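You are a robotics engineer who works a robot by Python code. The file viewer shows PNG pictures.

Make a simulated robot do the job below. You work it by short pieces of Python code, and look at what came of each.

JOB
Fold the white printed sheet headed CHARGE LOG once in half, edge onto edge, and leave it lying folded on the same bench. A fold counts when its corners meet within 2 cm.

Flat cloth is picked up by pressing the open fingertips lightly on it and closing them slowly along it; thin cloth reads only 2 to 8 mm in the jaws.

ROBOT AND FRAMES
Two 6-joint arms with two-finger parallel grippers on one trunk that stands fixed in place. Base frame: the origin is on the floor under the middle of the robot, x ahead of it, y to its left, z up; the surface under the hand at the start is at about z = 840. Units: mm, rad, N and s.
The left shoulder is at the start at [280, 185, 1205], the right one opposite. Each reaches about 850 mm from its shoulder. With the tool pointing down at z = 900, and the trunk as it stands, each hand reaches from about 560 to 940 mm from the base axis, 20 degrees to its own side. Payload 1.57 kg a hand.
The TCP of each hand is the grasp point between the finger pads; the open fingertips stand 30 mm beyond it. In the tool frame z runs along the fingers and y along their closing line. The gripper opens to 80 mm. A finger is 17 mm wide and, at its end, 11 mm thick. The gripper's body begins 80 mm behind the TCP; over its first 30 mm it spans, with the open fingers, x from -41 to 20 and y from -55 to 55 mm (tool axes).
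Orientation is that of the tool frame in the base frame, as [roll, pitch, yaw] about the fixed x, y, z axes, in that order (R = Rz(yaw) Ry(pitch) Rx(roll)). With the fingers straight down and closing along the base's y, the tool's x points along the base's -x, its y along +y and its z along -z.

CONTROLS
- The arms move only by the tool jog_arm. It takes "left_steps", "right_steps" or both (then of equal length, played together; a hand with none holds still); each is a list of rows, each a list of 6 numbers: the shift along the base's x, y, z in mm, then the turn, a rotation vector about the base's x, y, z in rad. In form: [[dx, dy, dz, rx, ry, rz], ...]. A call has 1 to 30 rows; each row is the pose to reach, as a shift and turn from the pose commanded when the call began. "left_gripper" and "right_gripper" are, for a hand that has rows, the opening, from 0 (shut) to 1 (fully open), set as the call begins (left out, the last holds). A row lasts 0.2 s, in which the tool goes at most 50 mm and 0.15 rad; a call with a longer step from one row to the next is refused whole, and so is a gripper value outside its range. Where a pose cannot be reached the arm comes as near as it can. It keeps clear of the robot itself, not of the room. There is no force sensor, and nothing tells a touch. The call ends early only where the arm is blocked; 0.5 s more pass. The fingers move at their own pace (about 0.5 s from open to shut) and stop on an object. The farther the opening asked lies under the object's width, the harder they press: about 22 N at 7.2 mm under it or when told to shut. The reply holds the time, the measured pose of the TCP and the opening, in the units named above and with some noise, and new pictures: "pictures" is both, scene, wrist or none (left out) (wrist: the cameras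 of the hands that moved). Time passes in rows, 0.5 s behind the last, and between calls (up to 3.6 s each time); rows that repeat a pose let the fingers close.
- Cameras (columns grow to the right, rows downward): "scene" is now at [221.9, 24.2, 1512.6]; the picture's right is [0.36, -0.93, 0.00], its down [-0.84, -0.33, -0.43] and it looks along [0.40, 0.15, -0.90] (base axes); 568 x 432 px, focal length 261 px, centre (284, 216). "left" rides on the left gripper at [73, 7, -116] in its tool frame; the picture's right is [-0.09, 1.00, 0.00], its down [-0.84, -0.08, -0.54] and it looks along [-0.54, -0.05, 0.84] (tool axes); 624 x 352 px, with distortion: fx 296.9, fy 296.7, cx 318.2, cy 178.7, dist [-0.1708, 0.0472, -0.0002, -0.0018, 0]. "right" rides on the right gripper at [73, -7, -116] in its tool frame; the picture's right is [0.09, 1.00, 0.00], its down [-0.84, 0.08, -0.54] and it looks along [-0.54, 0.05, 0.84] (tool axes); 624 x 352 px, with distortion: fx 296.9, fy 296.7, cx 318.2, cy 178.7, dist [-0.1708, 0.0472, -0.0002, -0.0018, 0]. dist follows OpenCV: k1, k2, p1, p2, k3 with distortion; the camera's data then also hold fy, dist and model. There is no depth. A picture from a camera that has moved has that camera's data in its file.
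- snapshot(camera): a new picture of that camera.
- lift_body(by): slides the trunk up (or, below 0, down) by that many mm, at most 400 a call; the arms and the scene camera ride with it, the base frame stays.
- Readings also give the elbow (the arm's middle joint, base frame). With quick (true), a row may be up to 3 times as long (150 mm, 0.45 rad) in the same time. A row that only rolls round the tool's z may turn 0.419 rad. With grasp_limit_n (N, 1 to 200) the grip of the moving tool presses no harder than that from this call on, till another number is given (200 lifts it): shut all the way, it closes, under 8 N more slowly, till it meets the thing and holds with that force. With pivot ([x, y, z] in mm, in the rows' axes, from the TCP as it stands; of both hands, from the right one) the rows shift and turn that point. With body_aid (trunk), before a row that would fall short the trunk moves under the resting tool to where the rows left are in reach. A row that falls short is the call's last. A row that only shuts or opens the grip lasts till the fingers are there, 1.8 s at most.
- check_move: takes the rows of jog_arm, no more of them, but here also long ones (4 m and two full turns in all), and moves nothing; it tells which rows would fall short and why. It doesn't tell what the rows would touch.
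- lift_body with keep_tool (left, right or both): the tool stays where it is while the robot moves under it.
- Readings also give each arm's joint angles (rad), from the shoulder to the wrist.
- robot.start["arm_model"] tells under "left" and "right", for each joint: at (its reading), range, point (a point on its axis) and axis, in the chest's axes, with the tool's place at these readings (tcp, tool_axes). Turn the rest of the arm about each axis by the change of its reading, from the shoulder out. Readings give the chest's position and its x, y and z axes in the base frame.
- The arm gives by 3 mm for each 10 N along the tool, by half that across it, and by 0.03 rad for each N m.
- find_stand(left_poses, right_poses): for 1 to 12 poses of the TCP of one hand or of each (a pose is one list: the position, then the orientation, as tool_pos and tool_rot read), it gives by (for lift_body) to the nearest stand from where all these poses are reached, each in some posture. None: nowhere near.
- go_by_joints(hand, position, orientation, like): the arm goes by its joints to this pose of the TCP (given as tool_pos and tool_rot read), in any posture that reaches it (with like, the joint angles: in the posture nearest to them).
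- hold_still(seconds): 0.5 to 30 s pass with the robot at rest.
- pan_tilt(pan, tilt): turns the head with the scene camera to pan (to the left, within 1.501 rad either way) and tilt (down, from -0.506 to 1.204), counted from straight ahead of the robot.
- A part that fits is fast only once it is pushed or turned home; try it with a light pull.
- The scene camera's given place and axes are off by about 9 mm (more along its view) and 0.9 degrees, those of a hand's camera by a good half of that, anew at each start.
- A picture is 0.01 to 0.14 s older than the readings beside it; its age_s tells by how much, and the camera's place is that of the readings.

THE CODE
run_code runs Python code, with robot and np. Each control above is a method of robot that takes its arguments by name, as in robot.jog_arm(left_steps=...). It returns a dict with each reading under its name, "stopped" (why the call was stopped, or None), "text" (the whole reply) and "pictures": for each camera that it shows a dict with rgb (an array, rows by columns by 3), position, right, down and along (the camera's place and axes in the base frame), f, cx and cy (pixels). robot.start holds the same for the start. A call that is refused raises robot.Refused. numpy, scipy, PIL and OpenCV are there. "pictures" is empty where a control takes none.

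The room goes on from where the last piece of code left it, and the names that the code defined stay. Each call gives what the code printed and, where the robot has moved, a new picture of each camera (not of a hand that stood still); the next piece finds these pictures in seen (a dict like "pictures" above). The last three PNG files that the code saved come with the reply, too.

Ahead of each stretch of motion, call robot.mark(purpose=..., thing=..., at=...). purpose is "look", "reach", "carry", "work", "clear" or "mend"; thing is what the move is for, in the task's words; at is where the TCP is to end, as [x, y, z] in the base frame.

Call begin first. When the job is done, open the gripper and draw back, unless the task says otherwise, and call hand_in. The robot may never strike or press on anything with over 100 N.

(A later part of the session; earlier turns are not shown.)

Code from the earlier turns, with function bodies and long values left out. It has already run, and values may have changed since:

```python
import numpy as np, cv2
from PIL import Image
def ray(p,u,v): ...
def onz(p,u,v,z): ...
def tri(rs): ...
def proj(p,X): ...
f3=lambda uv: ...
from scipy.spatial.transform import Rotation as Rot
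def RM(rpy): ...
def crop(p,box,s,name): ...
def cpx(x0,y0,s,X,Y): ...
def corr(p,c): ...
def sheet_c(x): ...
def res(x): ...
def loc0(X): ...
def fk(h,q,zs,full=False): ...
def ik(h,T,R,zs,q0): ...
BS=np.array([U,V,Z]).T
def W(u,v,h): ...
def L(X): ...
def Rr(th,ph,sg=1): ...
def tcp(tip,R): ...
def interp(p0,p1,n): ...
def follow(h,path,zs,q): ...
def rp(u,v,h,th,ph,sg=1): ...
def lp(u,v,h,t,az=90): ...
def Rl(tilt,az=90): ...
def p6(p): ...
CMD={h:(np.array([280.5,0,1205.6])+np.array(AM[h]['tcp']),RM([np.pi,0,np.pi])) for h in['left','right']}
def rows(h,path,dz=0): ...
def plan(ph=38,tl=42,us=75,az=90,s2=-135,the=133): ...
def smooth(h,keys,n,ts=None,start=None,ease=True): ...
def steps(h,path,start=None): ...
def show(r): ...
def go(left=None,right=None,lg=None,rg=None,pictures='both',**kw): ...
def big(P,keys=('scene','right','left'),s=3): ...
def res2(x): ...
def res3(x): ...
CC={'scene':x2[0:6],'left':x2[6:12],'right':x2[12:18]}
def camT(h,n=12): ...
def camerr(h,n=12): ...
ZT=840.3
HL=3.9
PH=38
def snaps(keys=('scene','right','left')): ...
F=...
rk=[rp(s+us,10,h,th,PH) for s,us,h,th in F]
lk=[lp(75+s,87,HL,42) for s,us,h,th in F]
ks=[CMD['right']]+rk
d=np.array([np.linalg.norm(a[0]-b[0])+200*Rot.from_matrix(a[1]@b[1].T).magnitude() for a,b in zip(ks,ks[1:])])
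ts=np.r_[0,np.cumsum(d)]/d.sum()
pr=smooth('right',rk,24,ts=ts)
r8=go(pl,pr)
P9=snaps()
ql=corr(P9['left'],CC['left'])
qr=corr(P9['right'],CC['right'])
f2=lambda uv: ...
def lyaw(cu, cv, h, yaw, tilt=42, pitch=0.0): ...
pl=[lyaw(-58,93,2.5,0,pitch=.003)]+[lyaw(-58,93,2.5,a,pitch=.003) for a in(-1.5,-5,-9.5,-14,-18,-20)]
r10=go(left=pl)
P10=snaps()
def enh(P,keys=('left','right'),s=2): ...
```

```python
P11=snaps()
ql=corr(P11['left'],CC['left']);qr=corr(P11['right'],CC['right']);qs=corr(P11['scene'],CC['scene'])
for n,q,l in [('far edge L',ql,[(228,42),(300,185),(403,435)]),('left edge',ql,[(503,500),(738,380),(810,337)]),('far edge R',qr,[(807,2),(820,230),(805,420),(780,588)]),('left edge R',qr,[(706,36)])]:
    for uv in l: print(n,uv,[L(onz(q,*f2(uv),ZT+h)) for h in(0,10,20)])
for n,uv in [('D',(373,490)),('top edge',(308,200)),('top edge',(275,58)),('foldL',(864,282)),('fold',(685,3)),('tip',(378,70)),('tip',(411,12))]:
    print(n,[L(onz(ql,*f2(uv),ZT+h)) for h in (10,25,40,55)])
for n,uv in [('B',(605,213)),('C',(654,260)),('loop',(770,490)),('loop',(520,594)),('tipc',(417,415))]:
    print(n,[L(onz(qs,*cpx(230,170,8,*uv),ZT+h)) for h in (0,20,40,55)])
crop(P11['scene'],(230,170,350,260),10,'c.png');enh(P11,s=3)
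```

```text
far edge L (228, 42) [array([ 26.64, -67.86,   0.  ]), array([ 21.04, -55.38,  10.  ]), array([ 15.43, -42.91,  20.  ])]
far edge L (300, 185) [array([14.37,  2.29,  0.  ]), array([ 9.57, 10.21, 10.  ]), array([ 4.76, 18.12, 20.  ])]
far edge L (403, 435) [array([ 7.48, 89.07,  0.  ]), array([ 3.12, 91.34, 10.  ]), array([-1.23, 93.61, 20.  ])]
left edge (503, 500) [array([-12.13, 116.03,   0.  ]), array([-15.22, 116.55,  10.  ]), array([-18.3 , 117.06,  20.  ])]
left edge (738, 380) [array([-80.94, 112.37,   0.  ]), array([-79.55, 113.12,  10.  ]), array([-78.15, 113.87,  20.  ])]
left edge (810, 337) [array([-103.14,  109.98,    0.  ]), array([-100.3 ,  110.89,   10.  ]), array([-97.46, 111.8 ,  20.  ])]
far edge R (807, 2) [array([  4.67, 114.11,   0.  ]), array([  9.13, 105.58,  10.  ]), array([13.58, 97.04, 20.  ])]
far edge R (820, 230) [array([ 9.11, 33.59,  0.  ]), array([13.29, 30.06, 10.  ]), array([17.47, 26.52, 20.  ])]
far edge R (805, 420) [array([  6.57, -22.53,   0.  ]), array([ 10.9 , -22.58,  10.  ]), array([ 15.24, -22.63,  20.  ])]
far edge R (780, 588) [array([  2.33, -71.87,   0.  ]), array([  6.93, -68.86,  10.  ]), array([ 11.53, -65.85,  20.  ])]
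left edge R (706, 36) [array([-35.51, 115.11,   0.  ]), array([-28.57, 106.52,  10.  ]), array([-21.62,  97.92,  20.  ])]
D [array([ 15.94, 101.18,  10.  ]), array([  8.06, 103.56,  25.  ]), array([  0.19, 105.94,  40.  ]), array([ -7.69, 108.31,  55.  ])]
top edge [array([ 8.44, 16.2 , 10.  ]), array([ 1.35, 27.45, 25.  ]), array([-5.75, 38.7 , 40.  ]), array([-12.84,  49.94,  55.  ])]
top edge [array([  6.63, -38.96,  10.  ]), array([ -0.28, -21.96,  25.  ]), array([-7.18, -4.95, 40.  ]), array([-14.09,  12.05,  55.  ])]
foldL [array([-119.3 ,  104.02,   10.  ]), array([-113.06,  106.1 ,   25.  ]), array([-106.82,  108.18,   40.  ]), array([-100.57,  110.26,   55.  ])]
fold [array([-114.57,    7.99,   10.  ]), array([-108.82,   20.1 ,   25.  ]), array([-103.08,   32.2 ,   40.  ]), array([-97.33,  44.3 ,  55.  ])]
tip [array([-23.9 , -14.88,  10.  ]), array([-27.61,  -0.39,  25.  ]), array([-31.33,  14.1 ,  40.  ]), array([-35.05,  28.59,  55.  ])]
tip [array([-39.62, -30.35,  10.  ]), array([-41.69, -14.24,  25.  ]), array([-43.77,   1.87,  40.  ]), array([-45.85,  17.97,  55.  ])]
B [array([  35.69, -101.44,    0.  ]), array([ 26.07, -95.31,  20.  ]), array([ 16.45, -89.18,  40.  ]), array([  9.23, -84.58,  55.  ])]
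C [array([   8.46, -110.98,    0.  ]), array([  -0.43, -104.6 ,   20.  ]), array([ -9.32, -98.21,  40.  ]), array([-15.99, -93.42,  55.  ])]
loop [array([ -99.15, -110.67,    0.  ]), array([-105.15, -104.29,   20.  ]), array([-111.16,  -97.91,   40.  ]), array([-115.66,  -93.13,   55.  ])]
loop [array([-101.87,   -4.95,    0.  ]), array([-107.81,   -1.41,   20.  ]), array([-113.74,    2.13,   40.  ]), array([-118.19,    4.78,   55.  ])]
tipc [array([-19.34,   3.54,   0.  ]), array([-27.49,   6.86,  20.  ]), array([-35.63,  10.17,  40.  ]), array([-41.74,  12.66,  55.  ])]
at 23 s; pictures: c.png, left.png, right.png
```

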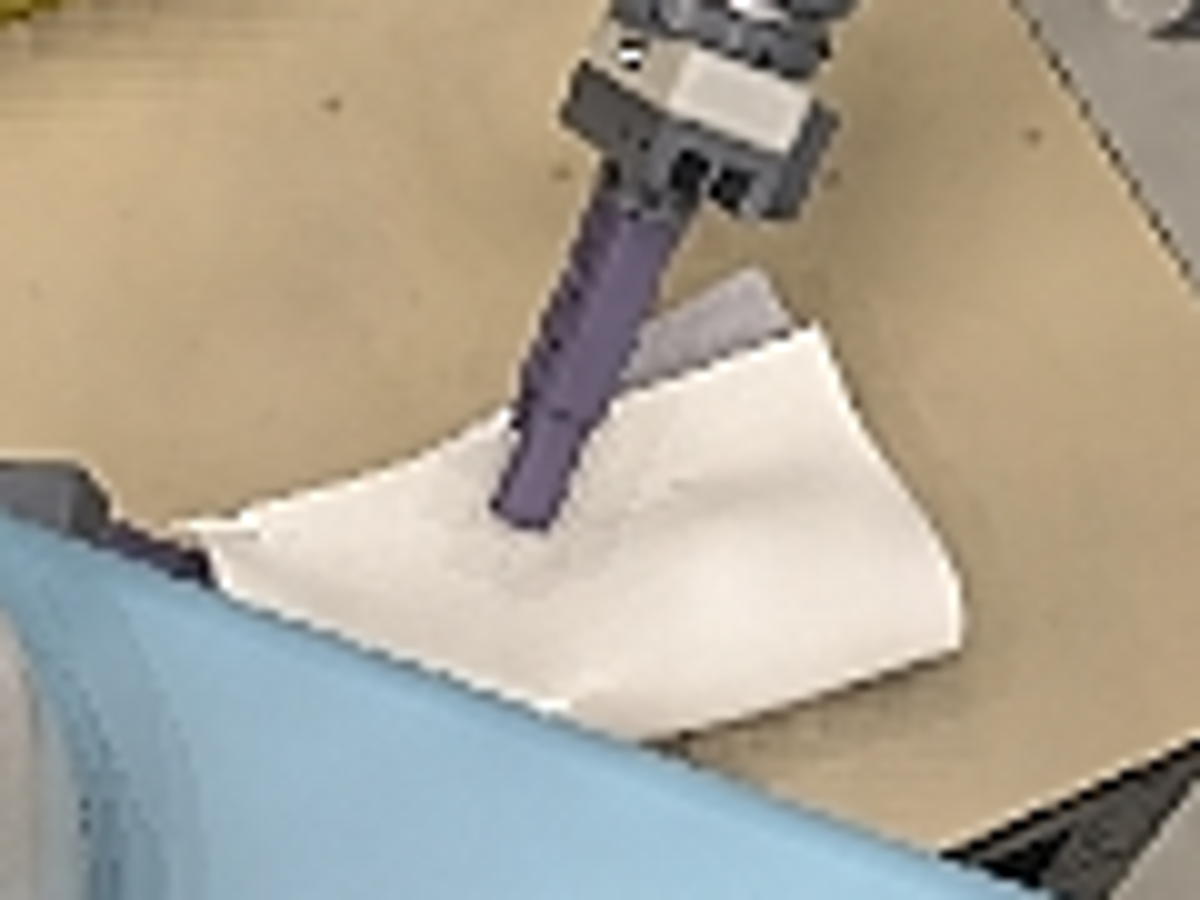

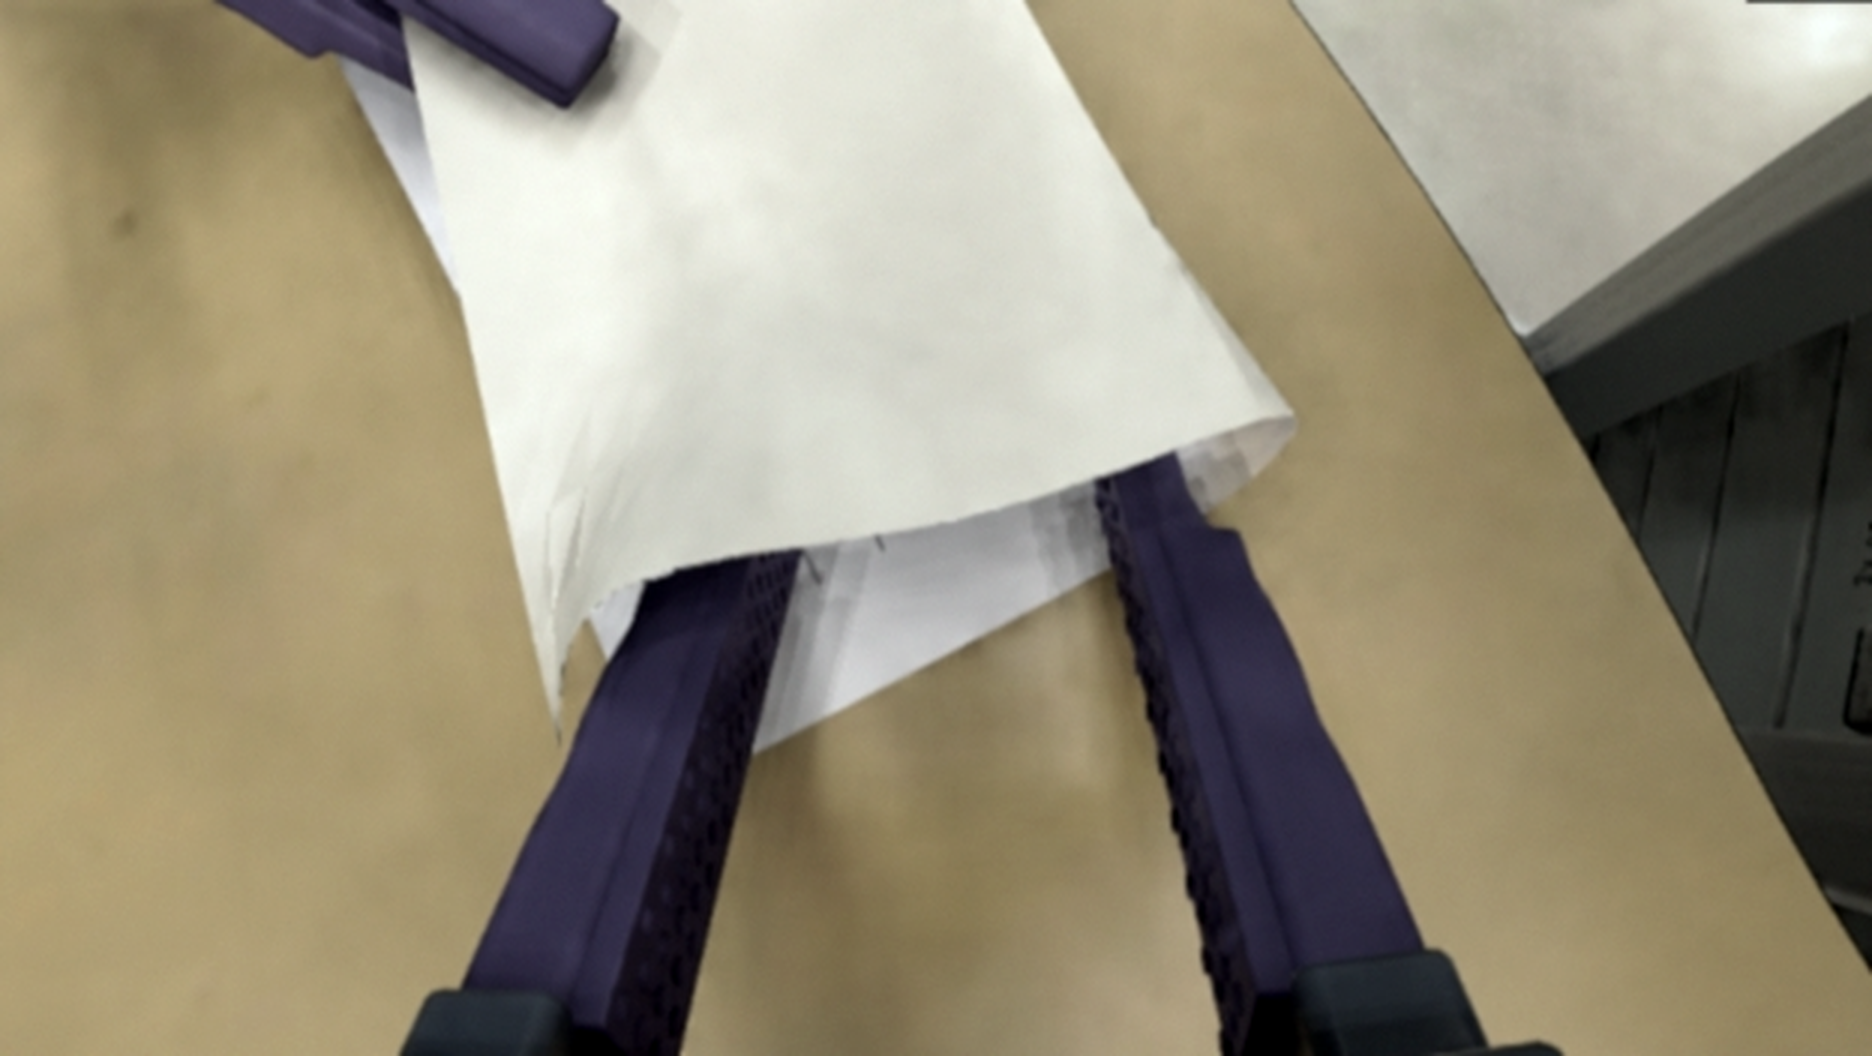

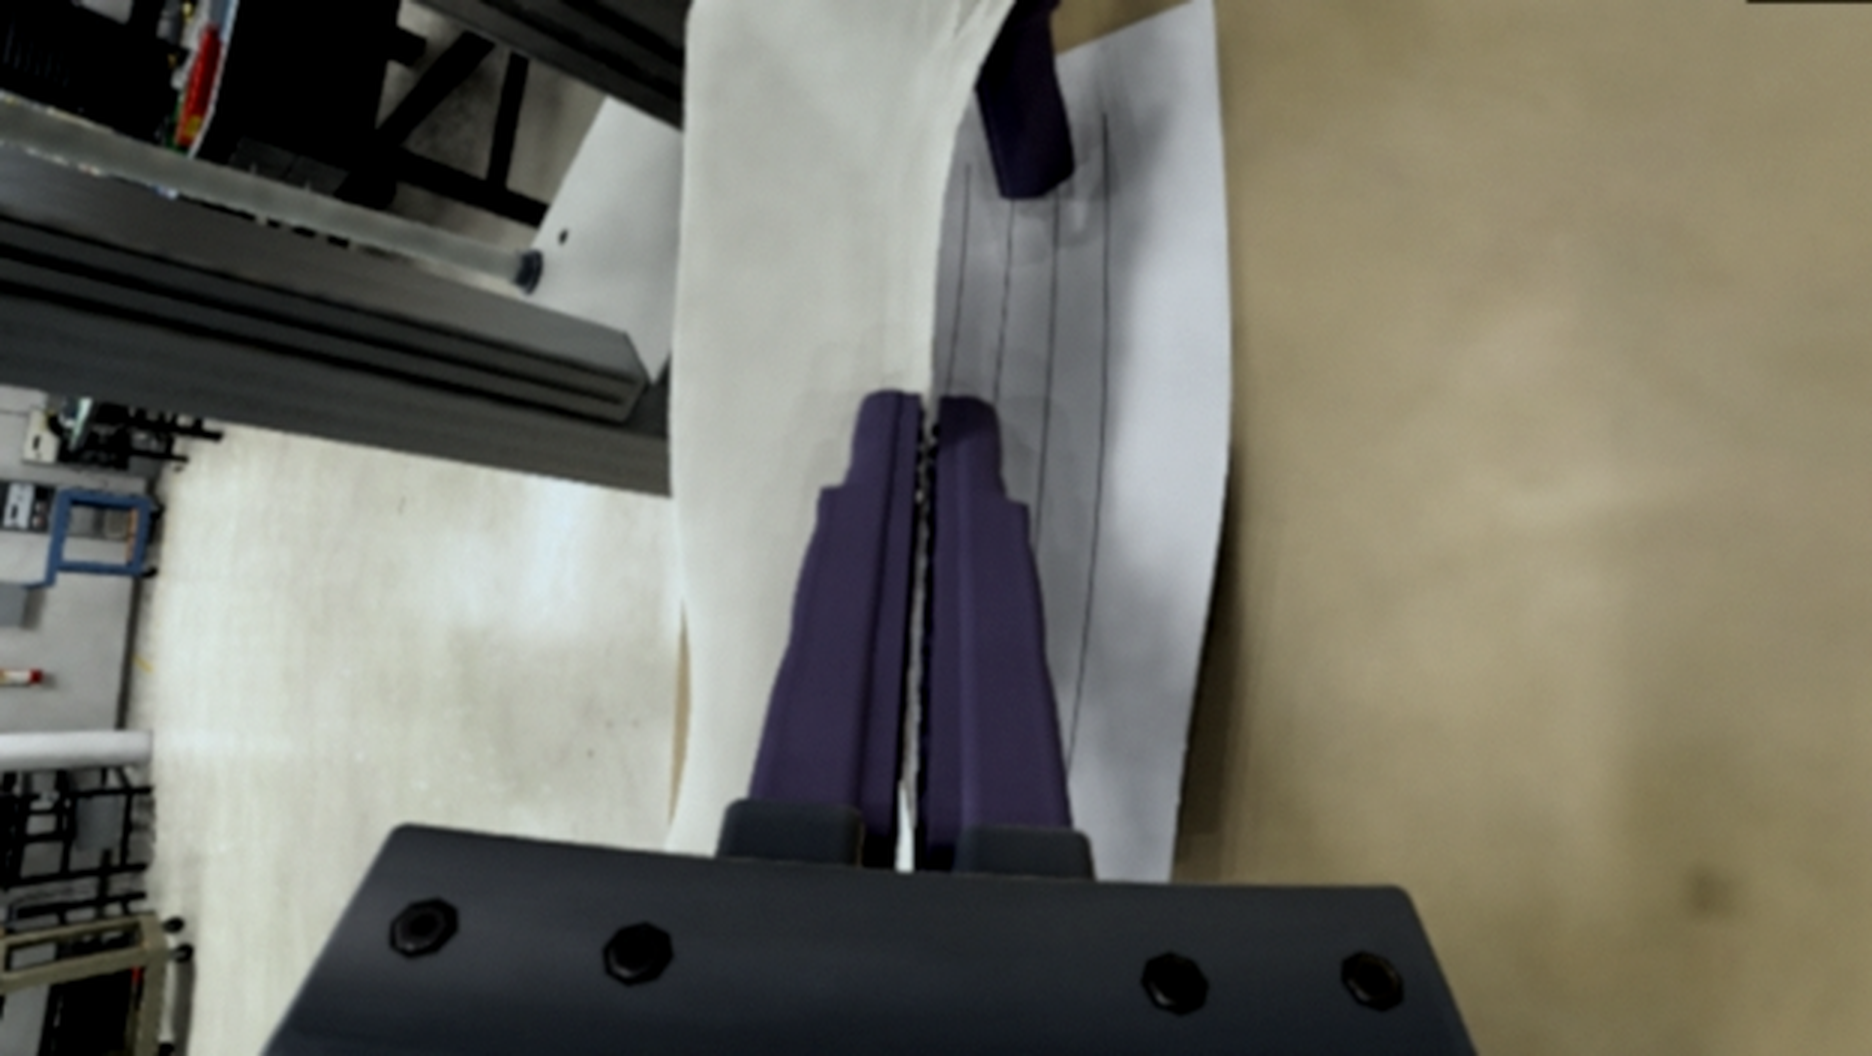

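```python
def ry(u,v,h,th,yaw,ph=38):
    R=Rot.from_rotvec([0,0,np.radians(yaw)]).as_matrix()@Rr(th,ph)
    return (tcp(W(u,v,h),R),R)
for th in (133,130,127):
    k=ry(-15,13,8.5,th,3.5)
    print(th,robot.check_move(right_steps=rows('right',[k]))['text'],ik('right',*k,1274.5,r10['right_joint angles']))
pr=smooth('right',[ry(-19,12,24,131,2.5),ry(-15,13,8.5,130,3.5)],7)
robot.mark(purpose='work',thing='fold the white printed sheet: heading edge onto the far edge',at=[float(a) for a in pr[-1][0]])
r12=go(right=pr)
P12=snaps()
crop(P12['scene'],(230,170,350,260),8,'c.png');enh(P12)
```

```text
133 every row is in reach (array([-0.62,  1.87,  0.  ,  0.36,  0.53,  1.73,  1.5 ]), np.float64(2.6833692033513103e-13))
130 every row is in reach (array([-0.62,  1.74,  0.  ,  0.61,  0.53,  1.58,  1.4 ]), np.float64(2.8380470383056154e-13))
127 every row is in reach (array([-0.61,  1.67,  0.  ,  0.76,  0.54,  1.48,  1.33]), np.float64(1.511869100206913e-13))
t 24.7 stopped None chest [278.6, -0.8, 1274.4]
left tip [-61.18  85.81   6.61] err [-1.3  -1.26  3.91] rot err mrad [-10.24   0.95   9.95] open 49.3 q [0.984, 1.449, 0.0, 2.398, 1.909, 0.646, -1.131]
right tip [-17.5   13.67  12.24] err [-2.36  0.44  3.39] rot err mrad [ 8.54 12.43 -5.06] open 1.6 q [-0.614, 1.74, 0.0, 0.614, 0.532, 1.593, 1.407]
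at 25 s; pictures: scene, right, c.png, left.png, right.png
```

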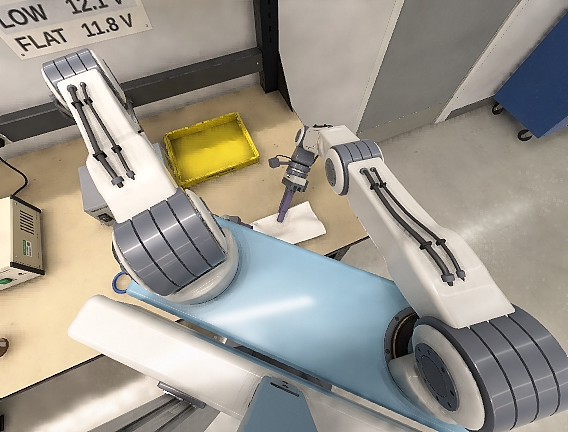

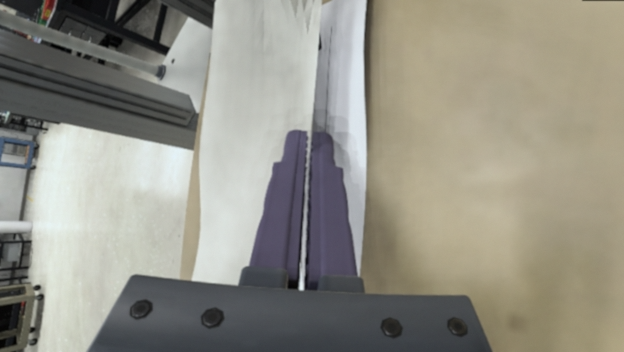

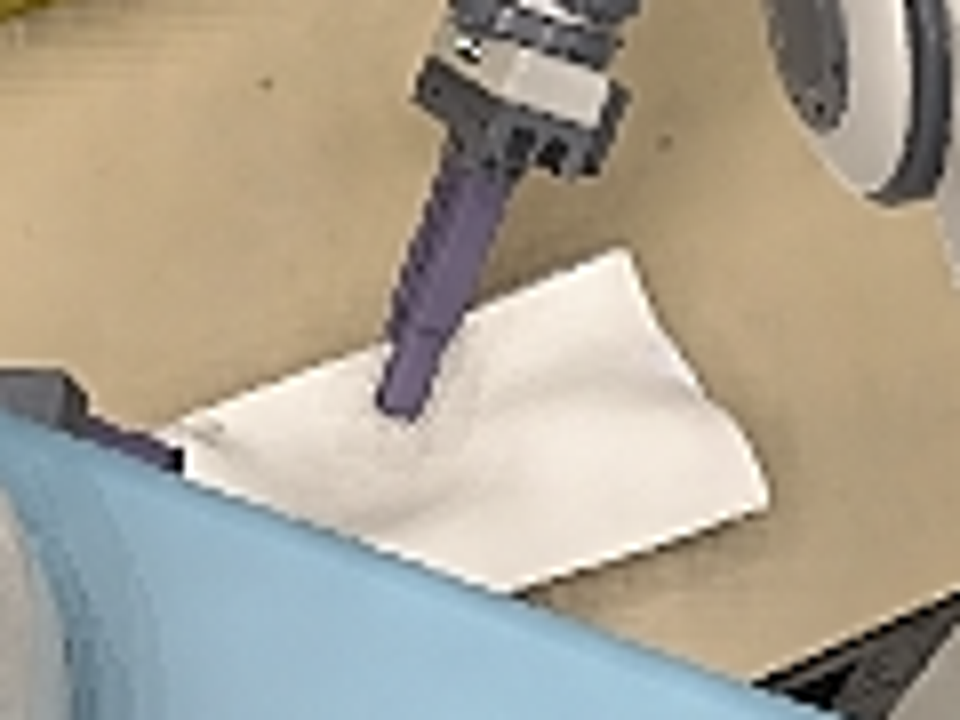

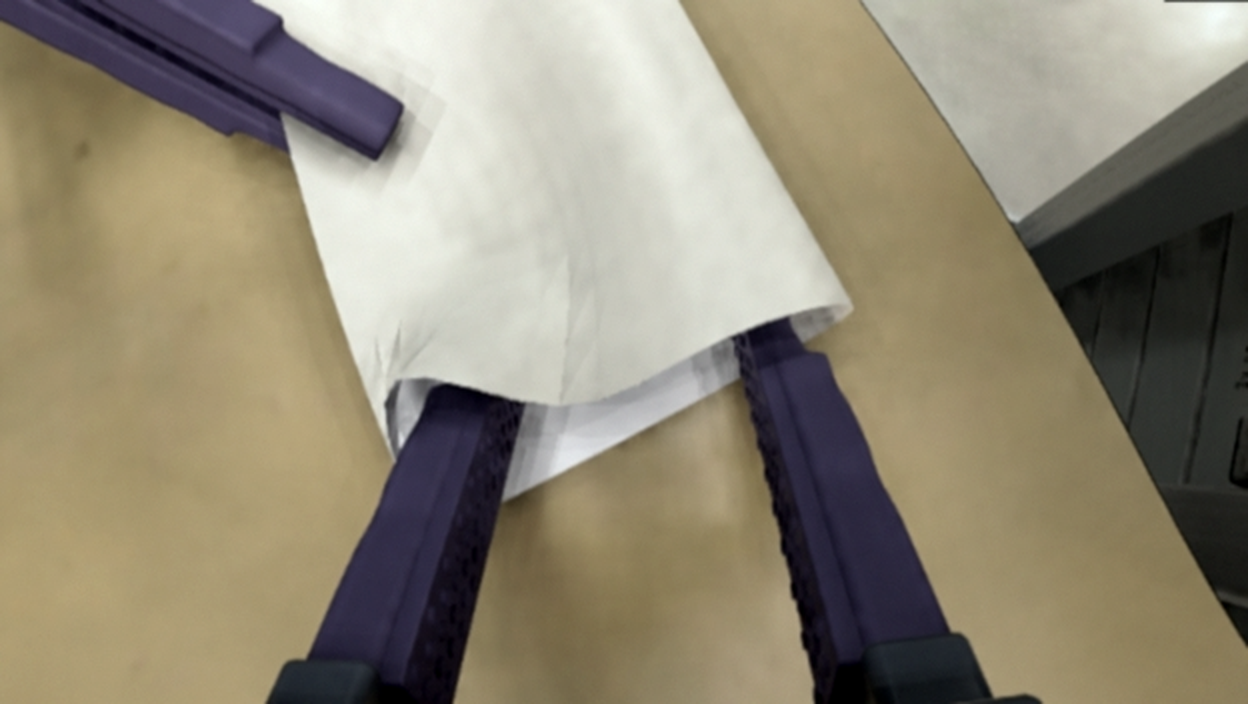

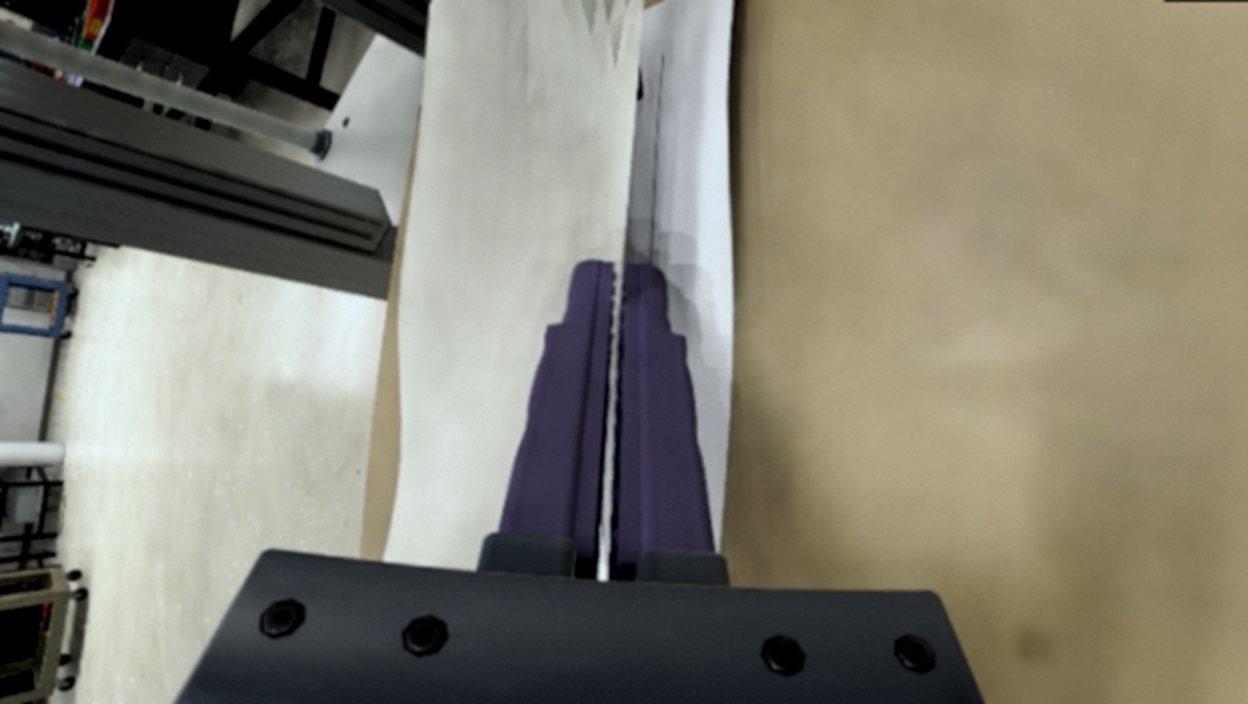

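```python
keys=[lyaw(-58,96,9,-20),lyaw(-62,122,10,-20),lyaw(-65,148,16,-22),lyaw(-65,152,45,-25,40)]
pl=smooth('left',keys,9)
for T,R in pl: print(L(T+30*R[:,2]))
robot.mark(purpose='clear',thing='left fingers from between the layers of the white printed sheet',at=[float(a) for a in pl[-1][0]])
r13=go(left=pl)
P13=snaps()
crop(P13['scene'],(230,170,350,260),8,'c.png');enh(P13)
```

```text
[-60.07  90.6    9.04]
[-61.59 101.1    9.57]
[-64.04 116.26   9.99]
[-65.82 130.5   11.72]
[-67.15 141.42  14.98]
[-67.32 143.86  20.32]
[-67.39 145.3   28.73]
[-67.46 146.16  37.73]
[-67.54 146.56  45.  ]
t 27.1 stopped None chest [279.0, -0.7, 1274.0]
left tip [-68.24 145.42  45.16] err [-0.77 -1.19  0.22] rot err mrad [ 2.32 -2.43  0.62] open 50.0 q [1.213, 1.258, 0.0, 2.485, 1.632, 0.412, -1.086]
right tip [-15.22  14.21  12.01] err [-0.12  1.07  3.29] rot err mrad [7.54 5.2  0.16] open 1.6 q [-0.614, 1.742, 0.0, 0.609, 0.529, 1.597, 1.401]
at 27 s; pictures: scene, left, c.png, left.png, right.png
```

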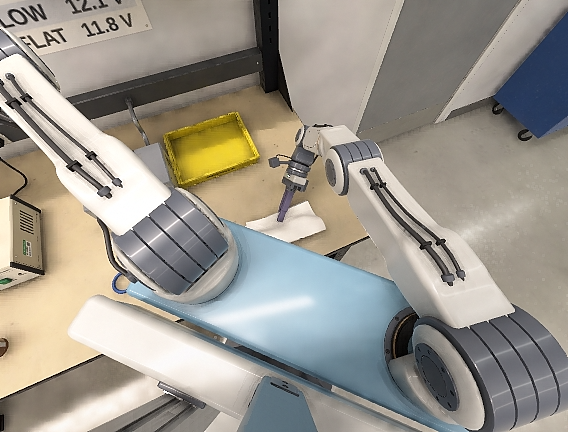

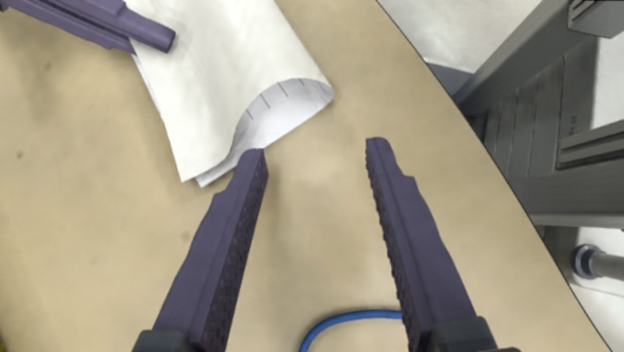

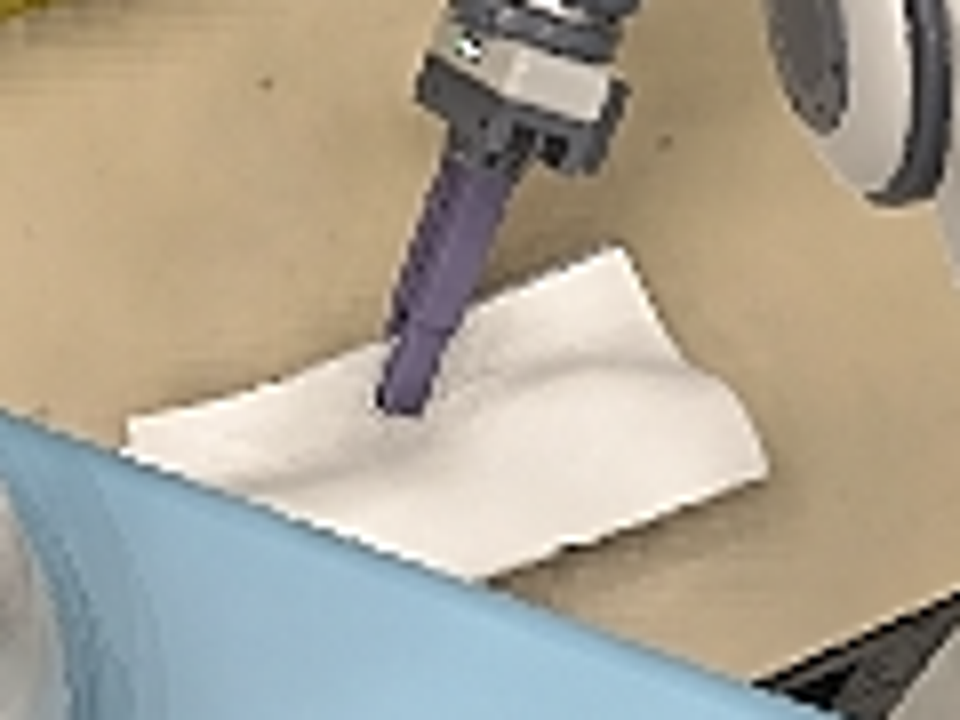

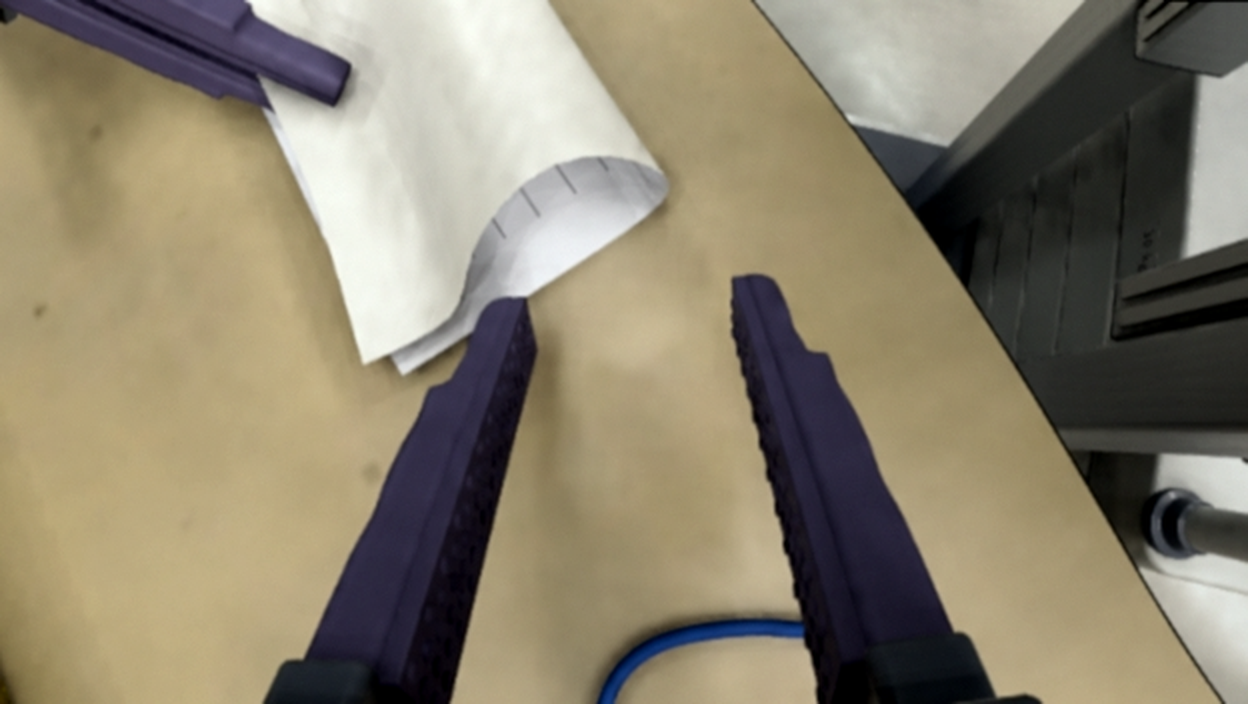

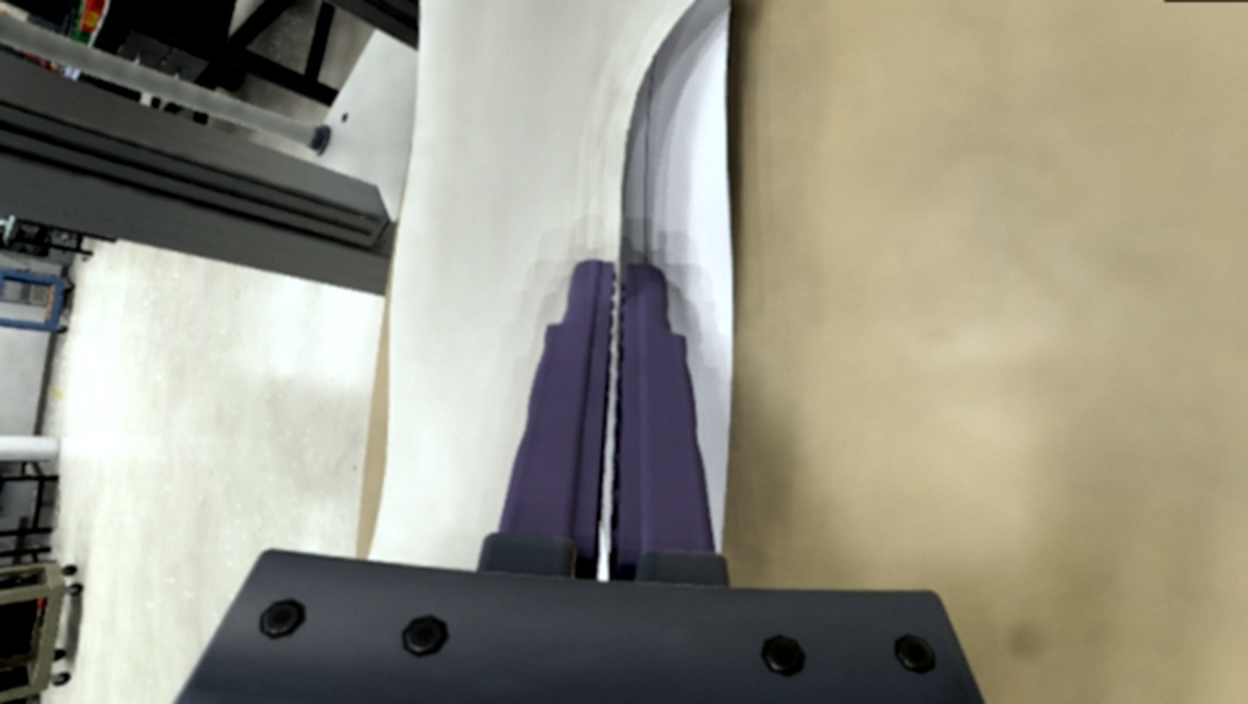

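```python
P14=snaps()
ql=corr(P14['left'],CC['left']);qr=corr(P14['right'],CC['right']);qs=corr(P14['scene'],CC['scene'])
sp=lambda uv:cpx(230,170,8,*uv)
X,e=tri([ray(ql,*f2((362,364))),ray(qs,*sp((128,420)))]);print('D',L(X),e)
for n,uv in [('D',(362,364)),('A',(403,375)),('left edge',(530,297)),('left edge',(640,222)),('apex',(668,185)),('looptop',(590,156)),('fold',(550,3)),('top edge',(325,240)),('bot edge',(263,110)),('top edge',(257,75))]:
    print(n,[L(onz(ql,*f2(uv),ZT+h)) for h in (0,8,16,25,40)])
for n,uv in [('D',(128,420)),('C',(620,247)),('loop',(768,468)),('loop',(480,580))]:
    print(n,[L(onz(qs,*sp(uv),ZT+h)) for h in (0,10,20,40)])
for uv in [(730,3),(728,150),(734,300),(722,552)]: print('far edge R',uv,[L(onz(qr,*f2(uv),ZT+h)) for h in(0,5,10)])
crop(P14['left'],(100,0,360,210),6,'b.png');crop(P14['scene'],(235,185,335,255),12,'c.png')
```

```text
D [ 14.03 109.08  14.95] [0.3, 0.3]
D [array([ 21.  , 103.39,   0.  ]), array([ 17.44, 106.4 ,   8.  ]), array([ 13.88, 109.42,  16.  ]), array([  9.88, 112.81,  25.  ]), array([  3.2 , 118.46,  40.  ])]
A [array([  8.99, 114.73,   0.  ]), array([  5.93, 117.28,   8.  ]), array([  2.86, 119.83,  16.  ]), array([ -0.59, 122.7 ,  25.  ]), array([ -6.34, 127.48,  40.  ])]
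left edge [array([-43.33, 113.78,   0.  ]), array([-44.25, 116.37,   8.  ]), array([-45.17, 118.96,  16.  ]), array([-46.2 , 121.87,  25.  ]), array([-47.92, 126.72,  40.  ])]
left edge [array([-88.8 , 110.01,   0.  ]), array([-87.85, 112.75,   8.  ]), array([-86.9, 115.5,  16. ]), array([-85.83, 118.58,  25.  ]), array([-84.06, 123.73,  40.  ])]
apex [array([-103.86,  103.22,    0.  ]), array([-102.29,  106.24,    8.  ]), array([-100.73,  109.26,   16.  ]), array([-98.96, 112.66,  25.  ]), array([-96.02, 118.33,  40.  ])]
looptop [array([-85.83,  79.34,   0.  ]), array([-85.  ,  83.34,   8.  ]), array([-84.18,  87.34,  16.  ]), array([-83.25,  91.84,  25.  ]), array([-81.7 ,  99.35,  40.  ])]
fold [array([-103.8 ,   13.31,    0.  ]), array([-102.23,   20.02,    8.  ]), array([-100.67,   26.74,   16.  ]), array([-98.91,  34.29,  25.  ]), array([-95.97,  46.88,  40.  ])]
top edge [array([14.38, 53.55,  0.  ]), array([11.09, 58.61,  8.  ]), array([ 7.8 , 63.67, 16.  ]), array([ 4.11, 69.36, 25.  ]), array([-2.06, 78.85, 40.  ])]
bot edge [array([ 17.08, -14.13,   0.  ]), array([13.68, -6.29,  8.  ]), array([10.28,  1.55, 16.  ]), array([ 6.45, 10.37, 25.  ]), array([ 0.08, 25.07, 40.  ])]
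top edge [array([ 13.74, -31.64,   0.  ]), array([ 10.48, -23.08,   8.  ]), array([  7.22, -14.52,  16.  ]), array([ 3.55, -4.89, 25.  ]), array([-2.57, 11.16, 40.  ])]
D [array([ 20.61, 108.73,   0.  ]), array([ 16.  , 108.97,  10.  ]), array([ 11.39, 109.22,  20.  ]), array([  2.18, 109.71,  40.  ])]
C [array([  19.04, -100.64,    0.  ]), array([ 14.46, -97.59,  10.  ]), array([  9.87, -94.53,  20.  ]), array([  0.7 , -88.42,  40.  ])]
loop [array([ -90.61, -113.96,    0.  ]), array([ -93.73, -110.72,   10.  ]), array([ -96.85, -107.49,   20.  ]), array([-103.08, -101.02,   40.  ])]
loop [array([-91.14,   6.86,   0.  ]), array([-94.25,   8.48,  10.  ]), array([-97.36,  10.09,  20.  ]), array([-103.57,   13.32,   40.  ])]
far edge R (730, 3) [array([  1.36, 106.43,   0.  ]), array([  4.54, 102.06,   5.  ]), array([ 7.73, 97.69, 10.  ])]
far edge R (728, 150) [array([ 5.99, 56.01,  0.  ]), array([ 9.01, 53.45,  5.  ]), array([12.03, 50.88, 10.  ])]
far edge R (734, 300) [array([13.14, 12.01,  0.  ]), array([15.91, 11.02,  5.  ]), array([18.67, 10.03, 10.  ])]
far edge R (722, 552) [array([ 18.98, -54.76,   0.  ]), array([ 21.54, -53.37,   5.  ]), array([ 24.09, -51.97,  10.  ])]
at 27 s; pictures: b.png, c.png
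```

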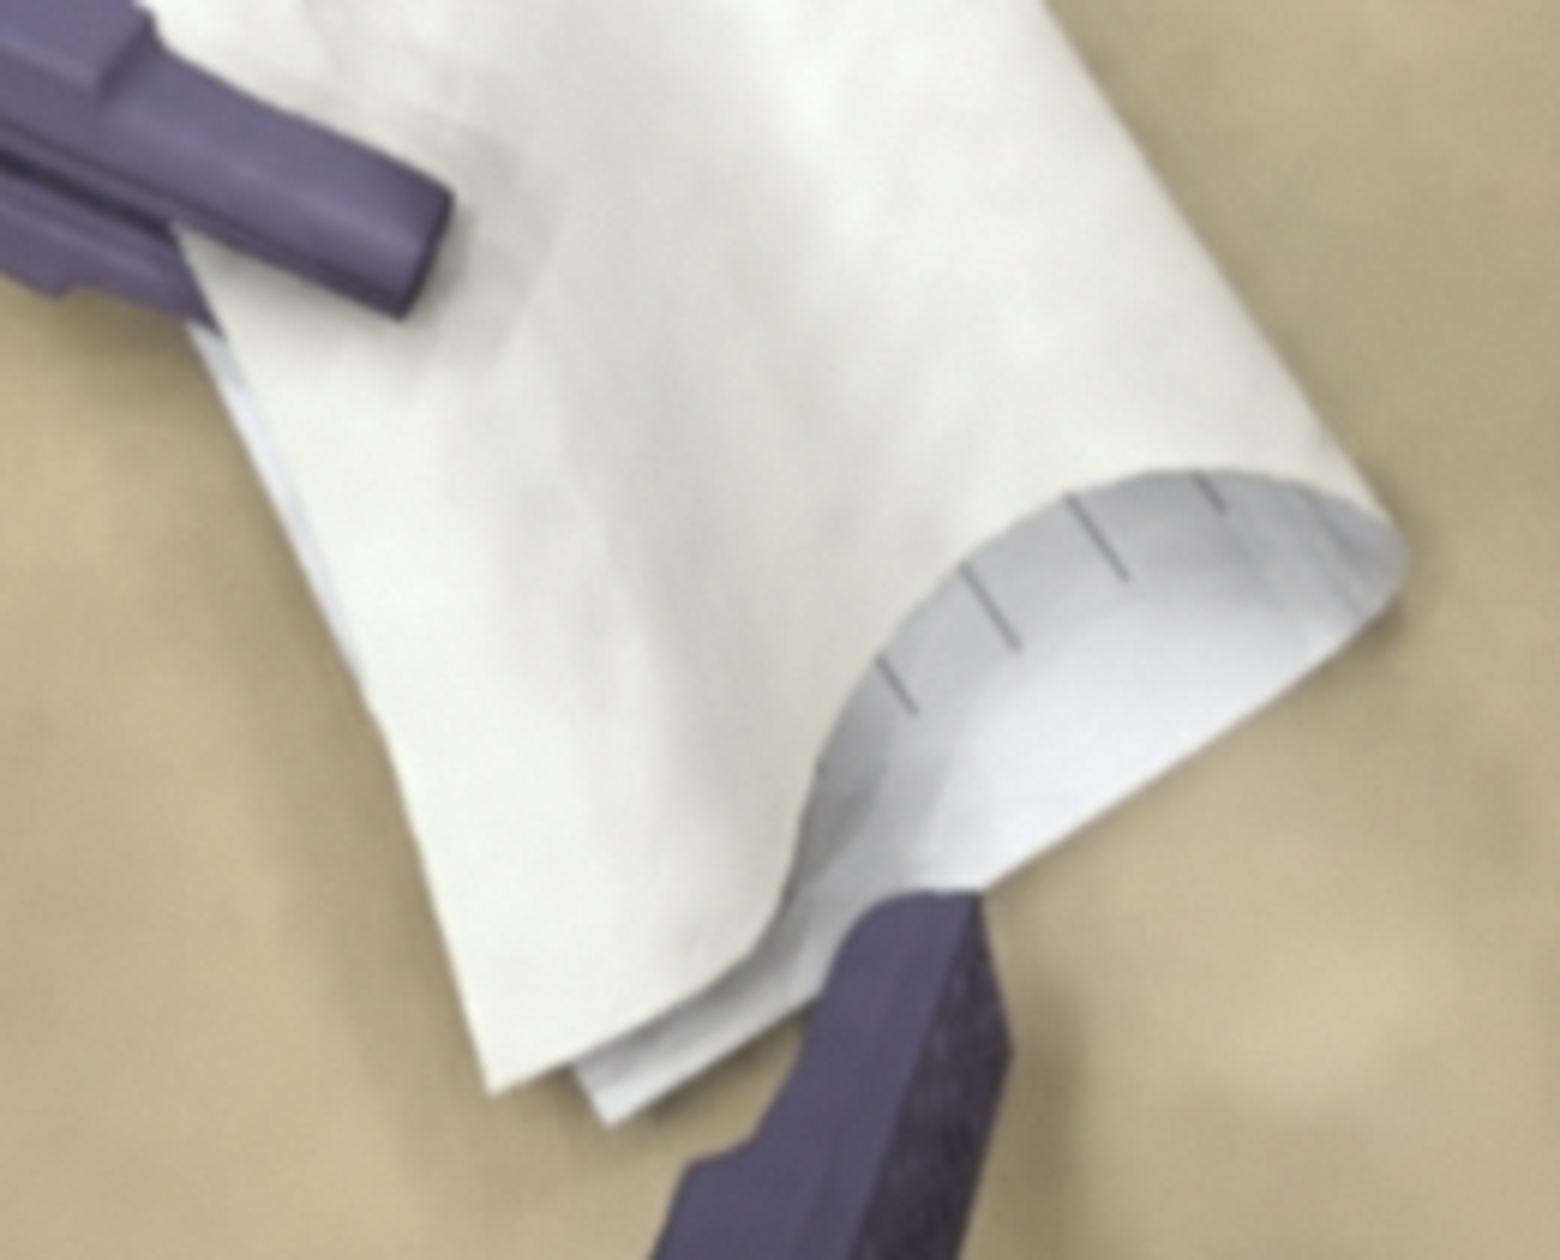

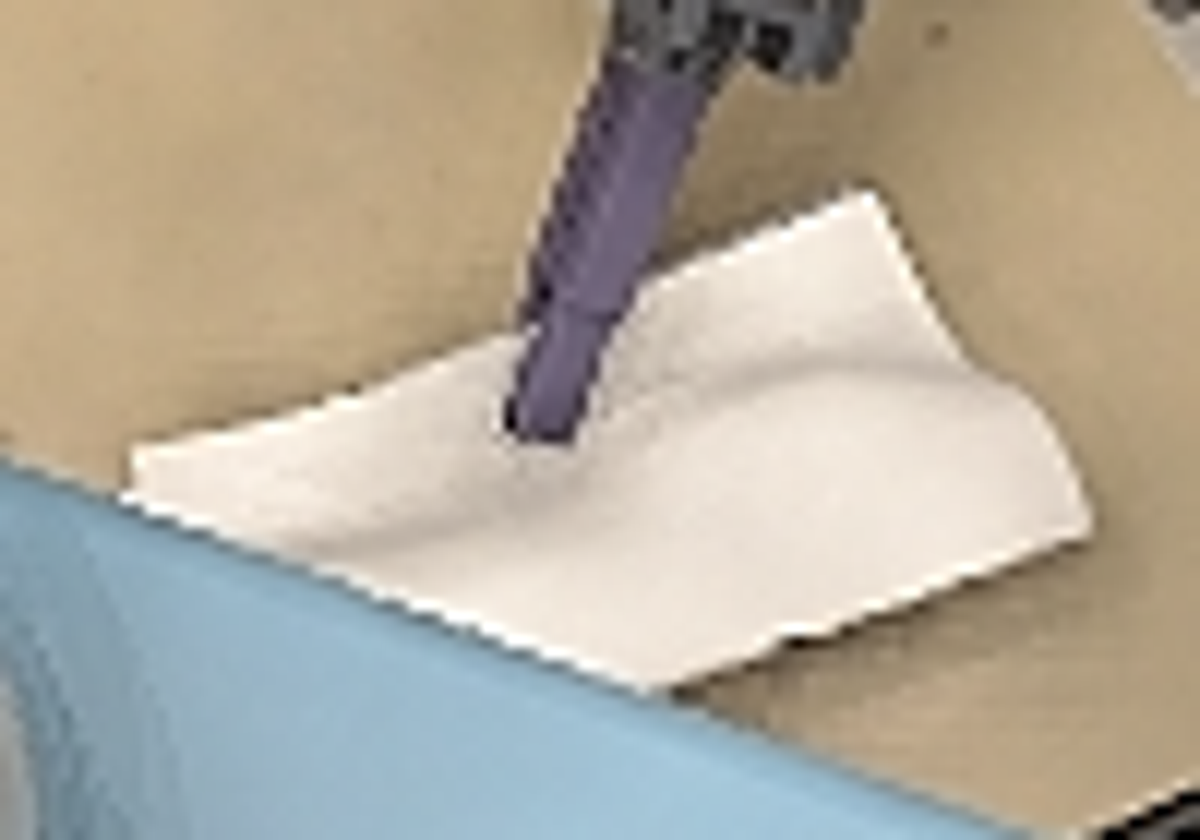

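```python
T,R=CMD['right']
cands=[T+R@[sx*8,sy*10,30] for sx in(-1,1) for sy in(-1,1)];cp=min(cands,key=lambda a:a[2]);print('contact',L(cp))
def about(p,c,yaw):
    Rz=Rot.from_rotvec([0,0,np.radians(yaw)]).as_matrix();return (c+Rz@(p[0]-c),Rz@p[1])
n=12
pr=[about(CMD['right'],cp,4.5*min(1,(i+1)/8)) for i in range(n)]
keys=[lyaw(-68,115,66,-27,39),lyaw(-66,50,68,-30,38),lyaw(-64,8,54,-30,38)]
pl=smooth('left',keys,n)
for T,R in pl: print(L(T+30*R[:,2]))
# later poses of the crease
later=[lyaw(-85,4,10,-32,38),lyaw(-120,-4,2,-38,38),lyaw(-128,90,10,-45,40),lyaw(-112,-100,10,-30,38)]
print(robot.check_move(left_steps=rows('left',pl+later),right_steps=rows('right',pr+[pr[-1]]*4))['text'])
robot.mark(purpose='reach',thing='loop of the folded white printed sheet',at=[float(a) for a in pl[-1][0]])
r15=go(pl,pr,lg=0)
if r15:
    P15=snaps();crop(P15['scene'],(230,170,350,260),8,'c.png');enh(P15)
```

```text
contact [-10.13   6.98  -1.7 ]
[-68.33 140.58  49.98]
[-69.23 132.36  56.32]
[-70.07 122.12  62.48]
[-70.71 110.12  65.96]
[-70.93  96.67  66.79]
[-70.64  82.19  67.41]
[-70.03  67.1   67.8 ]
[-69.32  51.94  67.98]
[-68.67  37.25  67.25]
[-68.03  23.55  63.12]
[-67.45  11.78  58.06]
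[-67.    2.8  54. ]
left hand would fall short: row 5, 6, 7, 8 (row 5: joint 3 at its end (1 is at the shoulder); short by 14.0 mm and 0.017 rad; another posture of the arm reaches the last pose; with body_aid the robot looks for a place from which the rows are in reach)
NOT RUN left hand would fall short: row 5, 6, 7, 8 (row 5: joint 3 at its end (1 is at the shoulder); short by 14.0 mm and 0.017 rad; another posture of the arm reaches the last pose; with body_aid the robot looks for a place from which the rows are in reach)
at 27 s; pictures: scene
```

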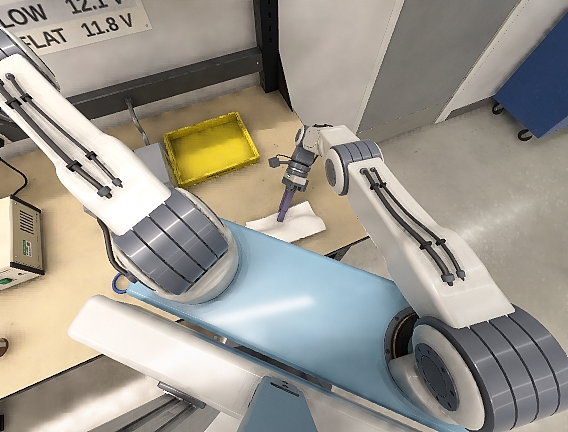

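```python
keys=[lyaw(-52,118,54,-31,40),lyaw(-50,65,56,-34,40),lyaw(-64,8,54,-32,39)]
pl=smooth('left',keys,n)
for (T,R),(q,e) in zip(pl,follow('left',pl,1274.5,r13['left_joint angles'])): print(L(T+30*R[:,2]),np.round(q,2),round(e,1))
later=[lyaw(-85,4,10,-34,39),lyaw(-120,-4,2,-42,40),lyaw(-128,90,10,-48,42),lyaw(-112,-100,10,-30,38)]
print(robot.check_move(left_steps=rows('left',pl+later),right_steps=rows('right',pr+[pr[-1]]*4))['text'])
robot.mark(purpose='reach',thing='loop of the folded white printed sheet',at=[float(a) for a in pl[-1][0]])
r15=go(pl,pr,lg=0)
if r15:
    P15=snaps();crop(P15['scene'],(230,170,350,260),8,'c.png');enh(P15)
```

```text
[-64.91 142.29  46.95] [ 1.18  1.25  0.    2.48  1.58  0.42 -1.03] 0.0
[-61.92 135.79  49.36] [ 1.13  1.23  0.    2.48  1.58  0.43 -0.99] 0.0
[-58.91 127.    51.8 ] [ 1.07  1.22  0.    2.47  1.58  0.45 -0.96] 0.0
[-55.93 116.16  53.67] [ 0.99  1.21  0.    2.47  1.59  0.48 -0.93] 0.0
[-53.29 102.93  54.69] [ 0.91  1.2   0.    2.47  1.61  0.51 -0.9 ] 0.0
[-52.18  86.3   55.48] [ 0.82  1.2   0.    2.46  1.65  0.54 -0.88] 0.0
[-52.61  68.69  55.93] [ 0.73  1.19  0.    2.46  1.71  0.58 -0.86] 0.0
[-54.32  52.43  55.96] [ 0.65  1.19  0.    2.46  1.77  0.62 -0.85] 0.0
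[-57.09  37.14  55.67] [ 0.57  1.2   0.    2.47  1.84  0.66 -0.85] 0.0
[-60.53  23.3   55.16] [ 0.5   1.2   0.    2.47  1.91  0.69 -0.85] 0.0
[-64.1   11.66  54.56] [ 0.44  1.2   0.    2.48  1.97  0.73 -0.84] 0.0
[-67.18   2.91  54.  ] [ 0.39  1.2   0.    2.49  2.02  0.76 -0.84] 0.0
every row is in reach
t 30.0 stopped None chest [279.1, -0.8, 1274.0]
left tip [-68.48   4.14  53.82] err [-1.33  1.14 -0.11] rot err mrad [ 2.87 -2.34 -1.86] open 0.0 q [0.393, 1.203, 0.0, 2.487, 2.025, 0.752, -0.843]
right tip [-16.35  12.54  11.72] err [-0.84 -0.14  3.09] rot err mrad [6.63 1.3  2.26] open 1.6 q [-0.635, 1.817, 0.0, 0.433, 0.49, 1.702, 1.412]
at 30 s; pictures: scene, right, left, c.png, left.png, right.png
```

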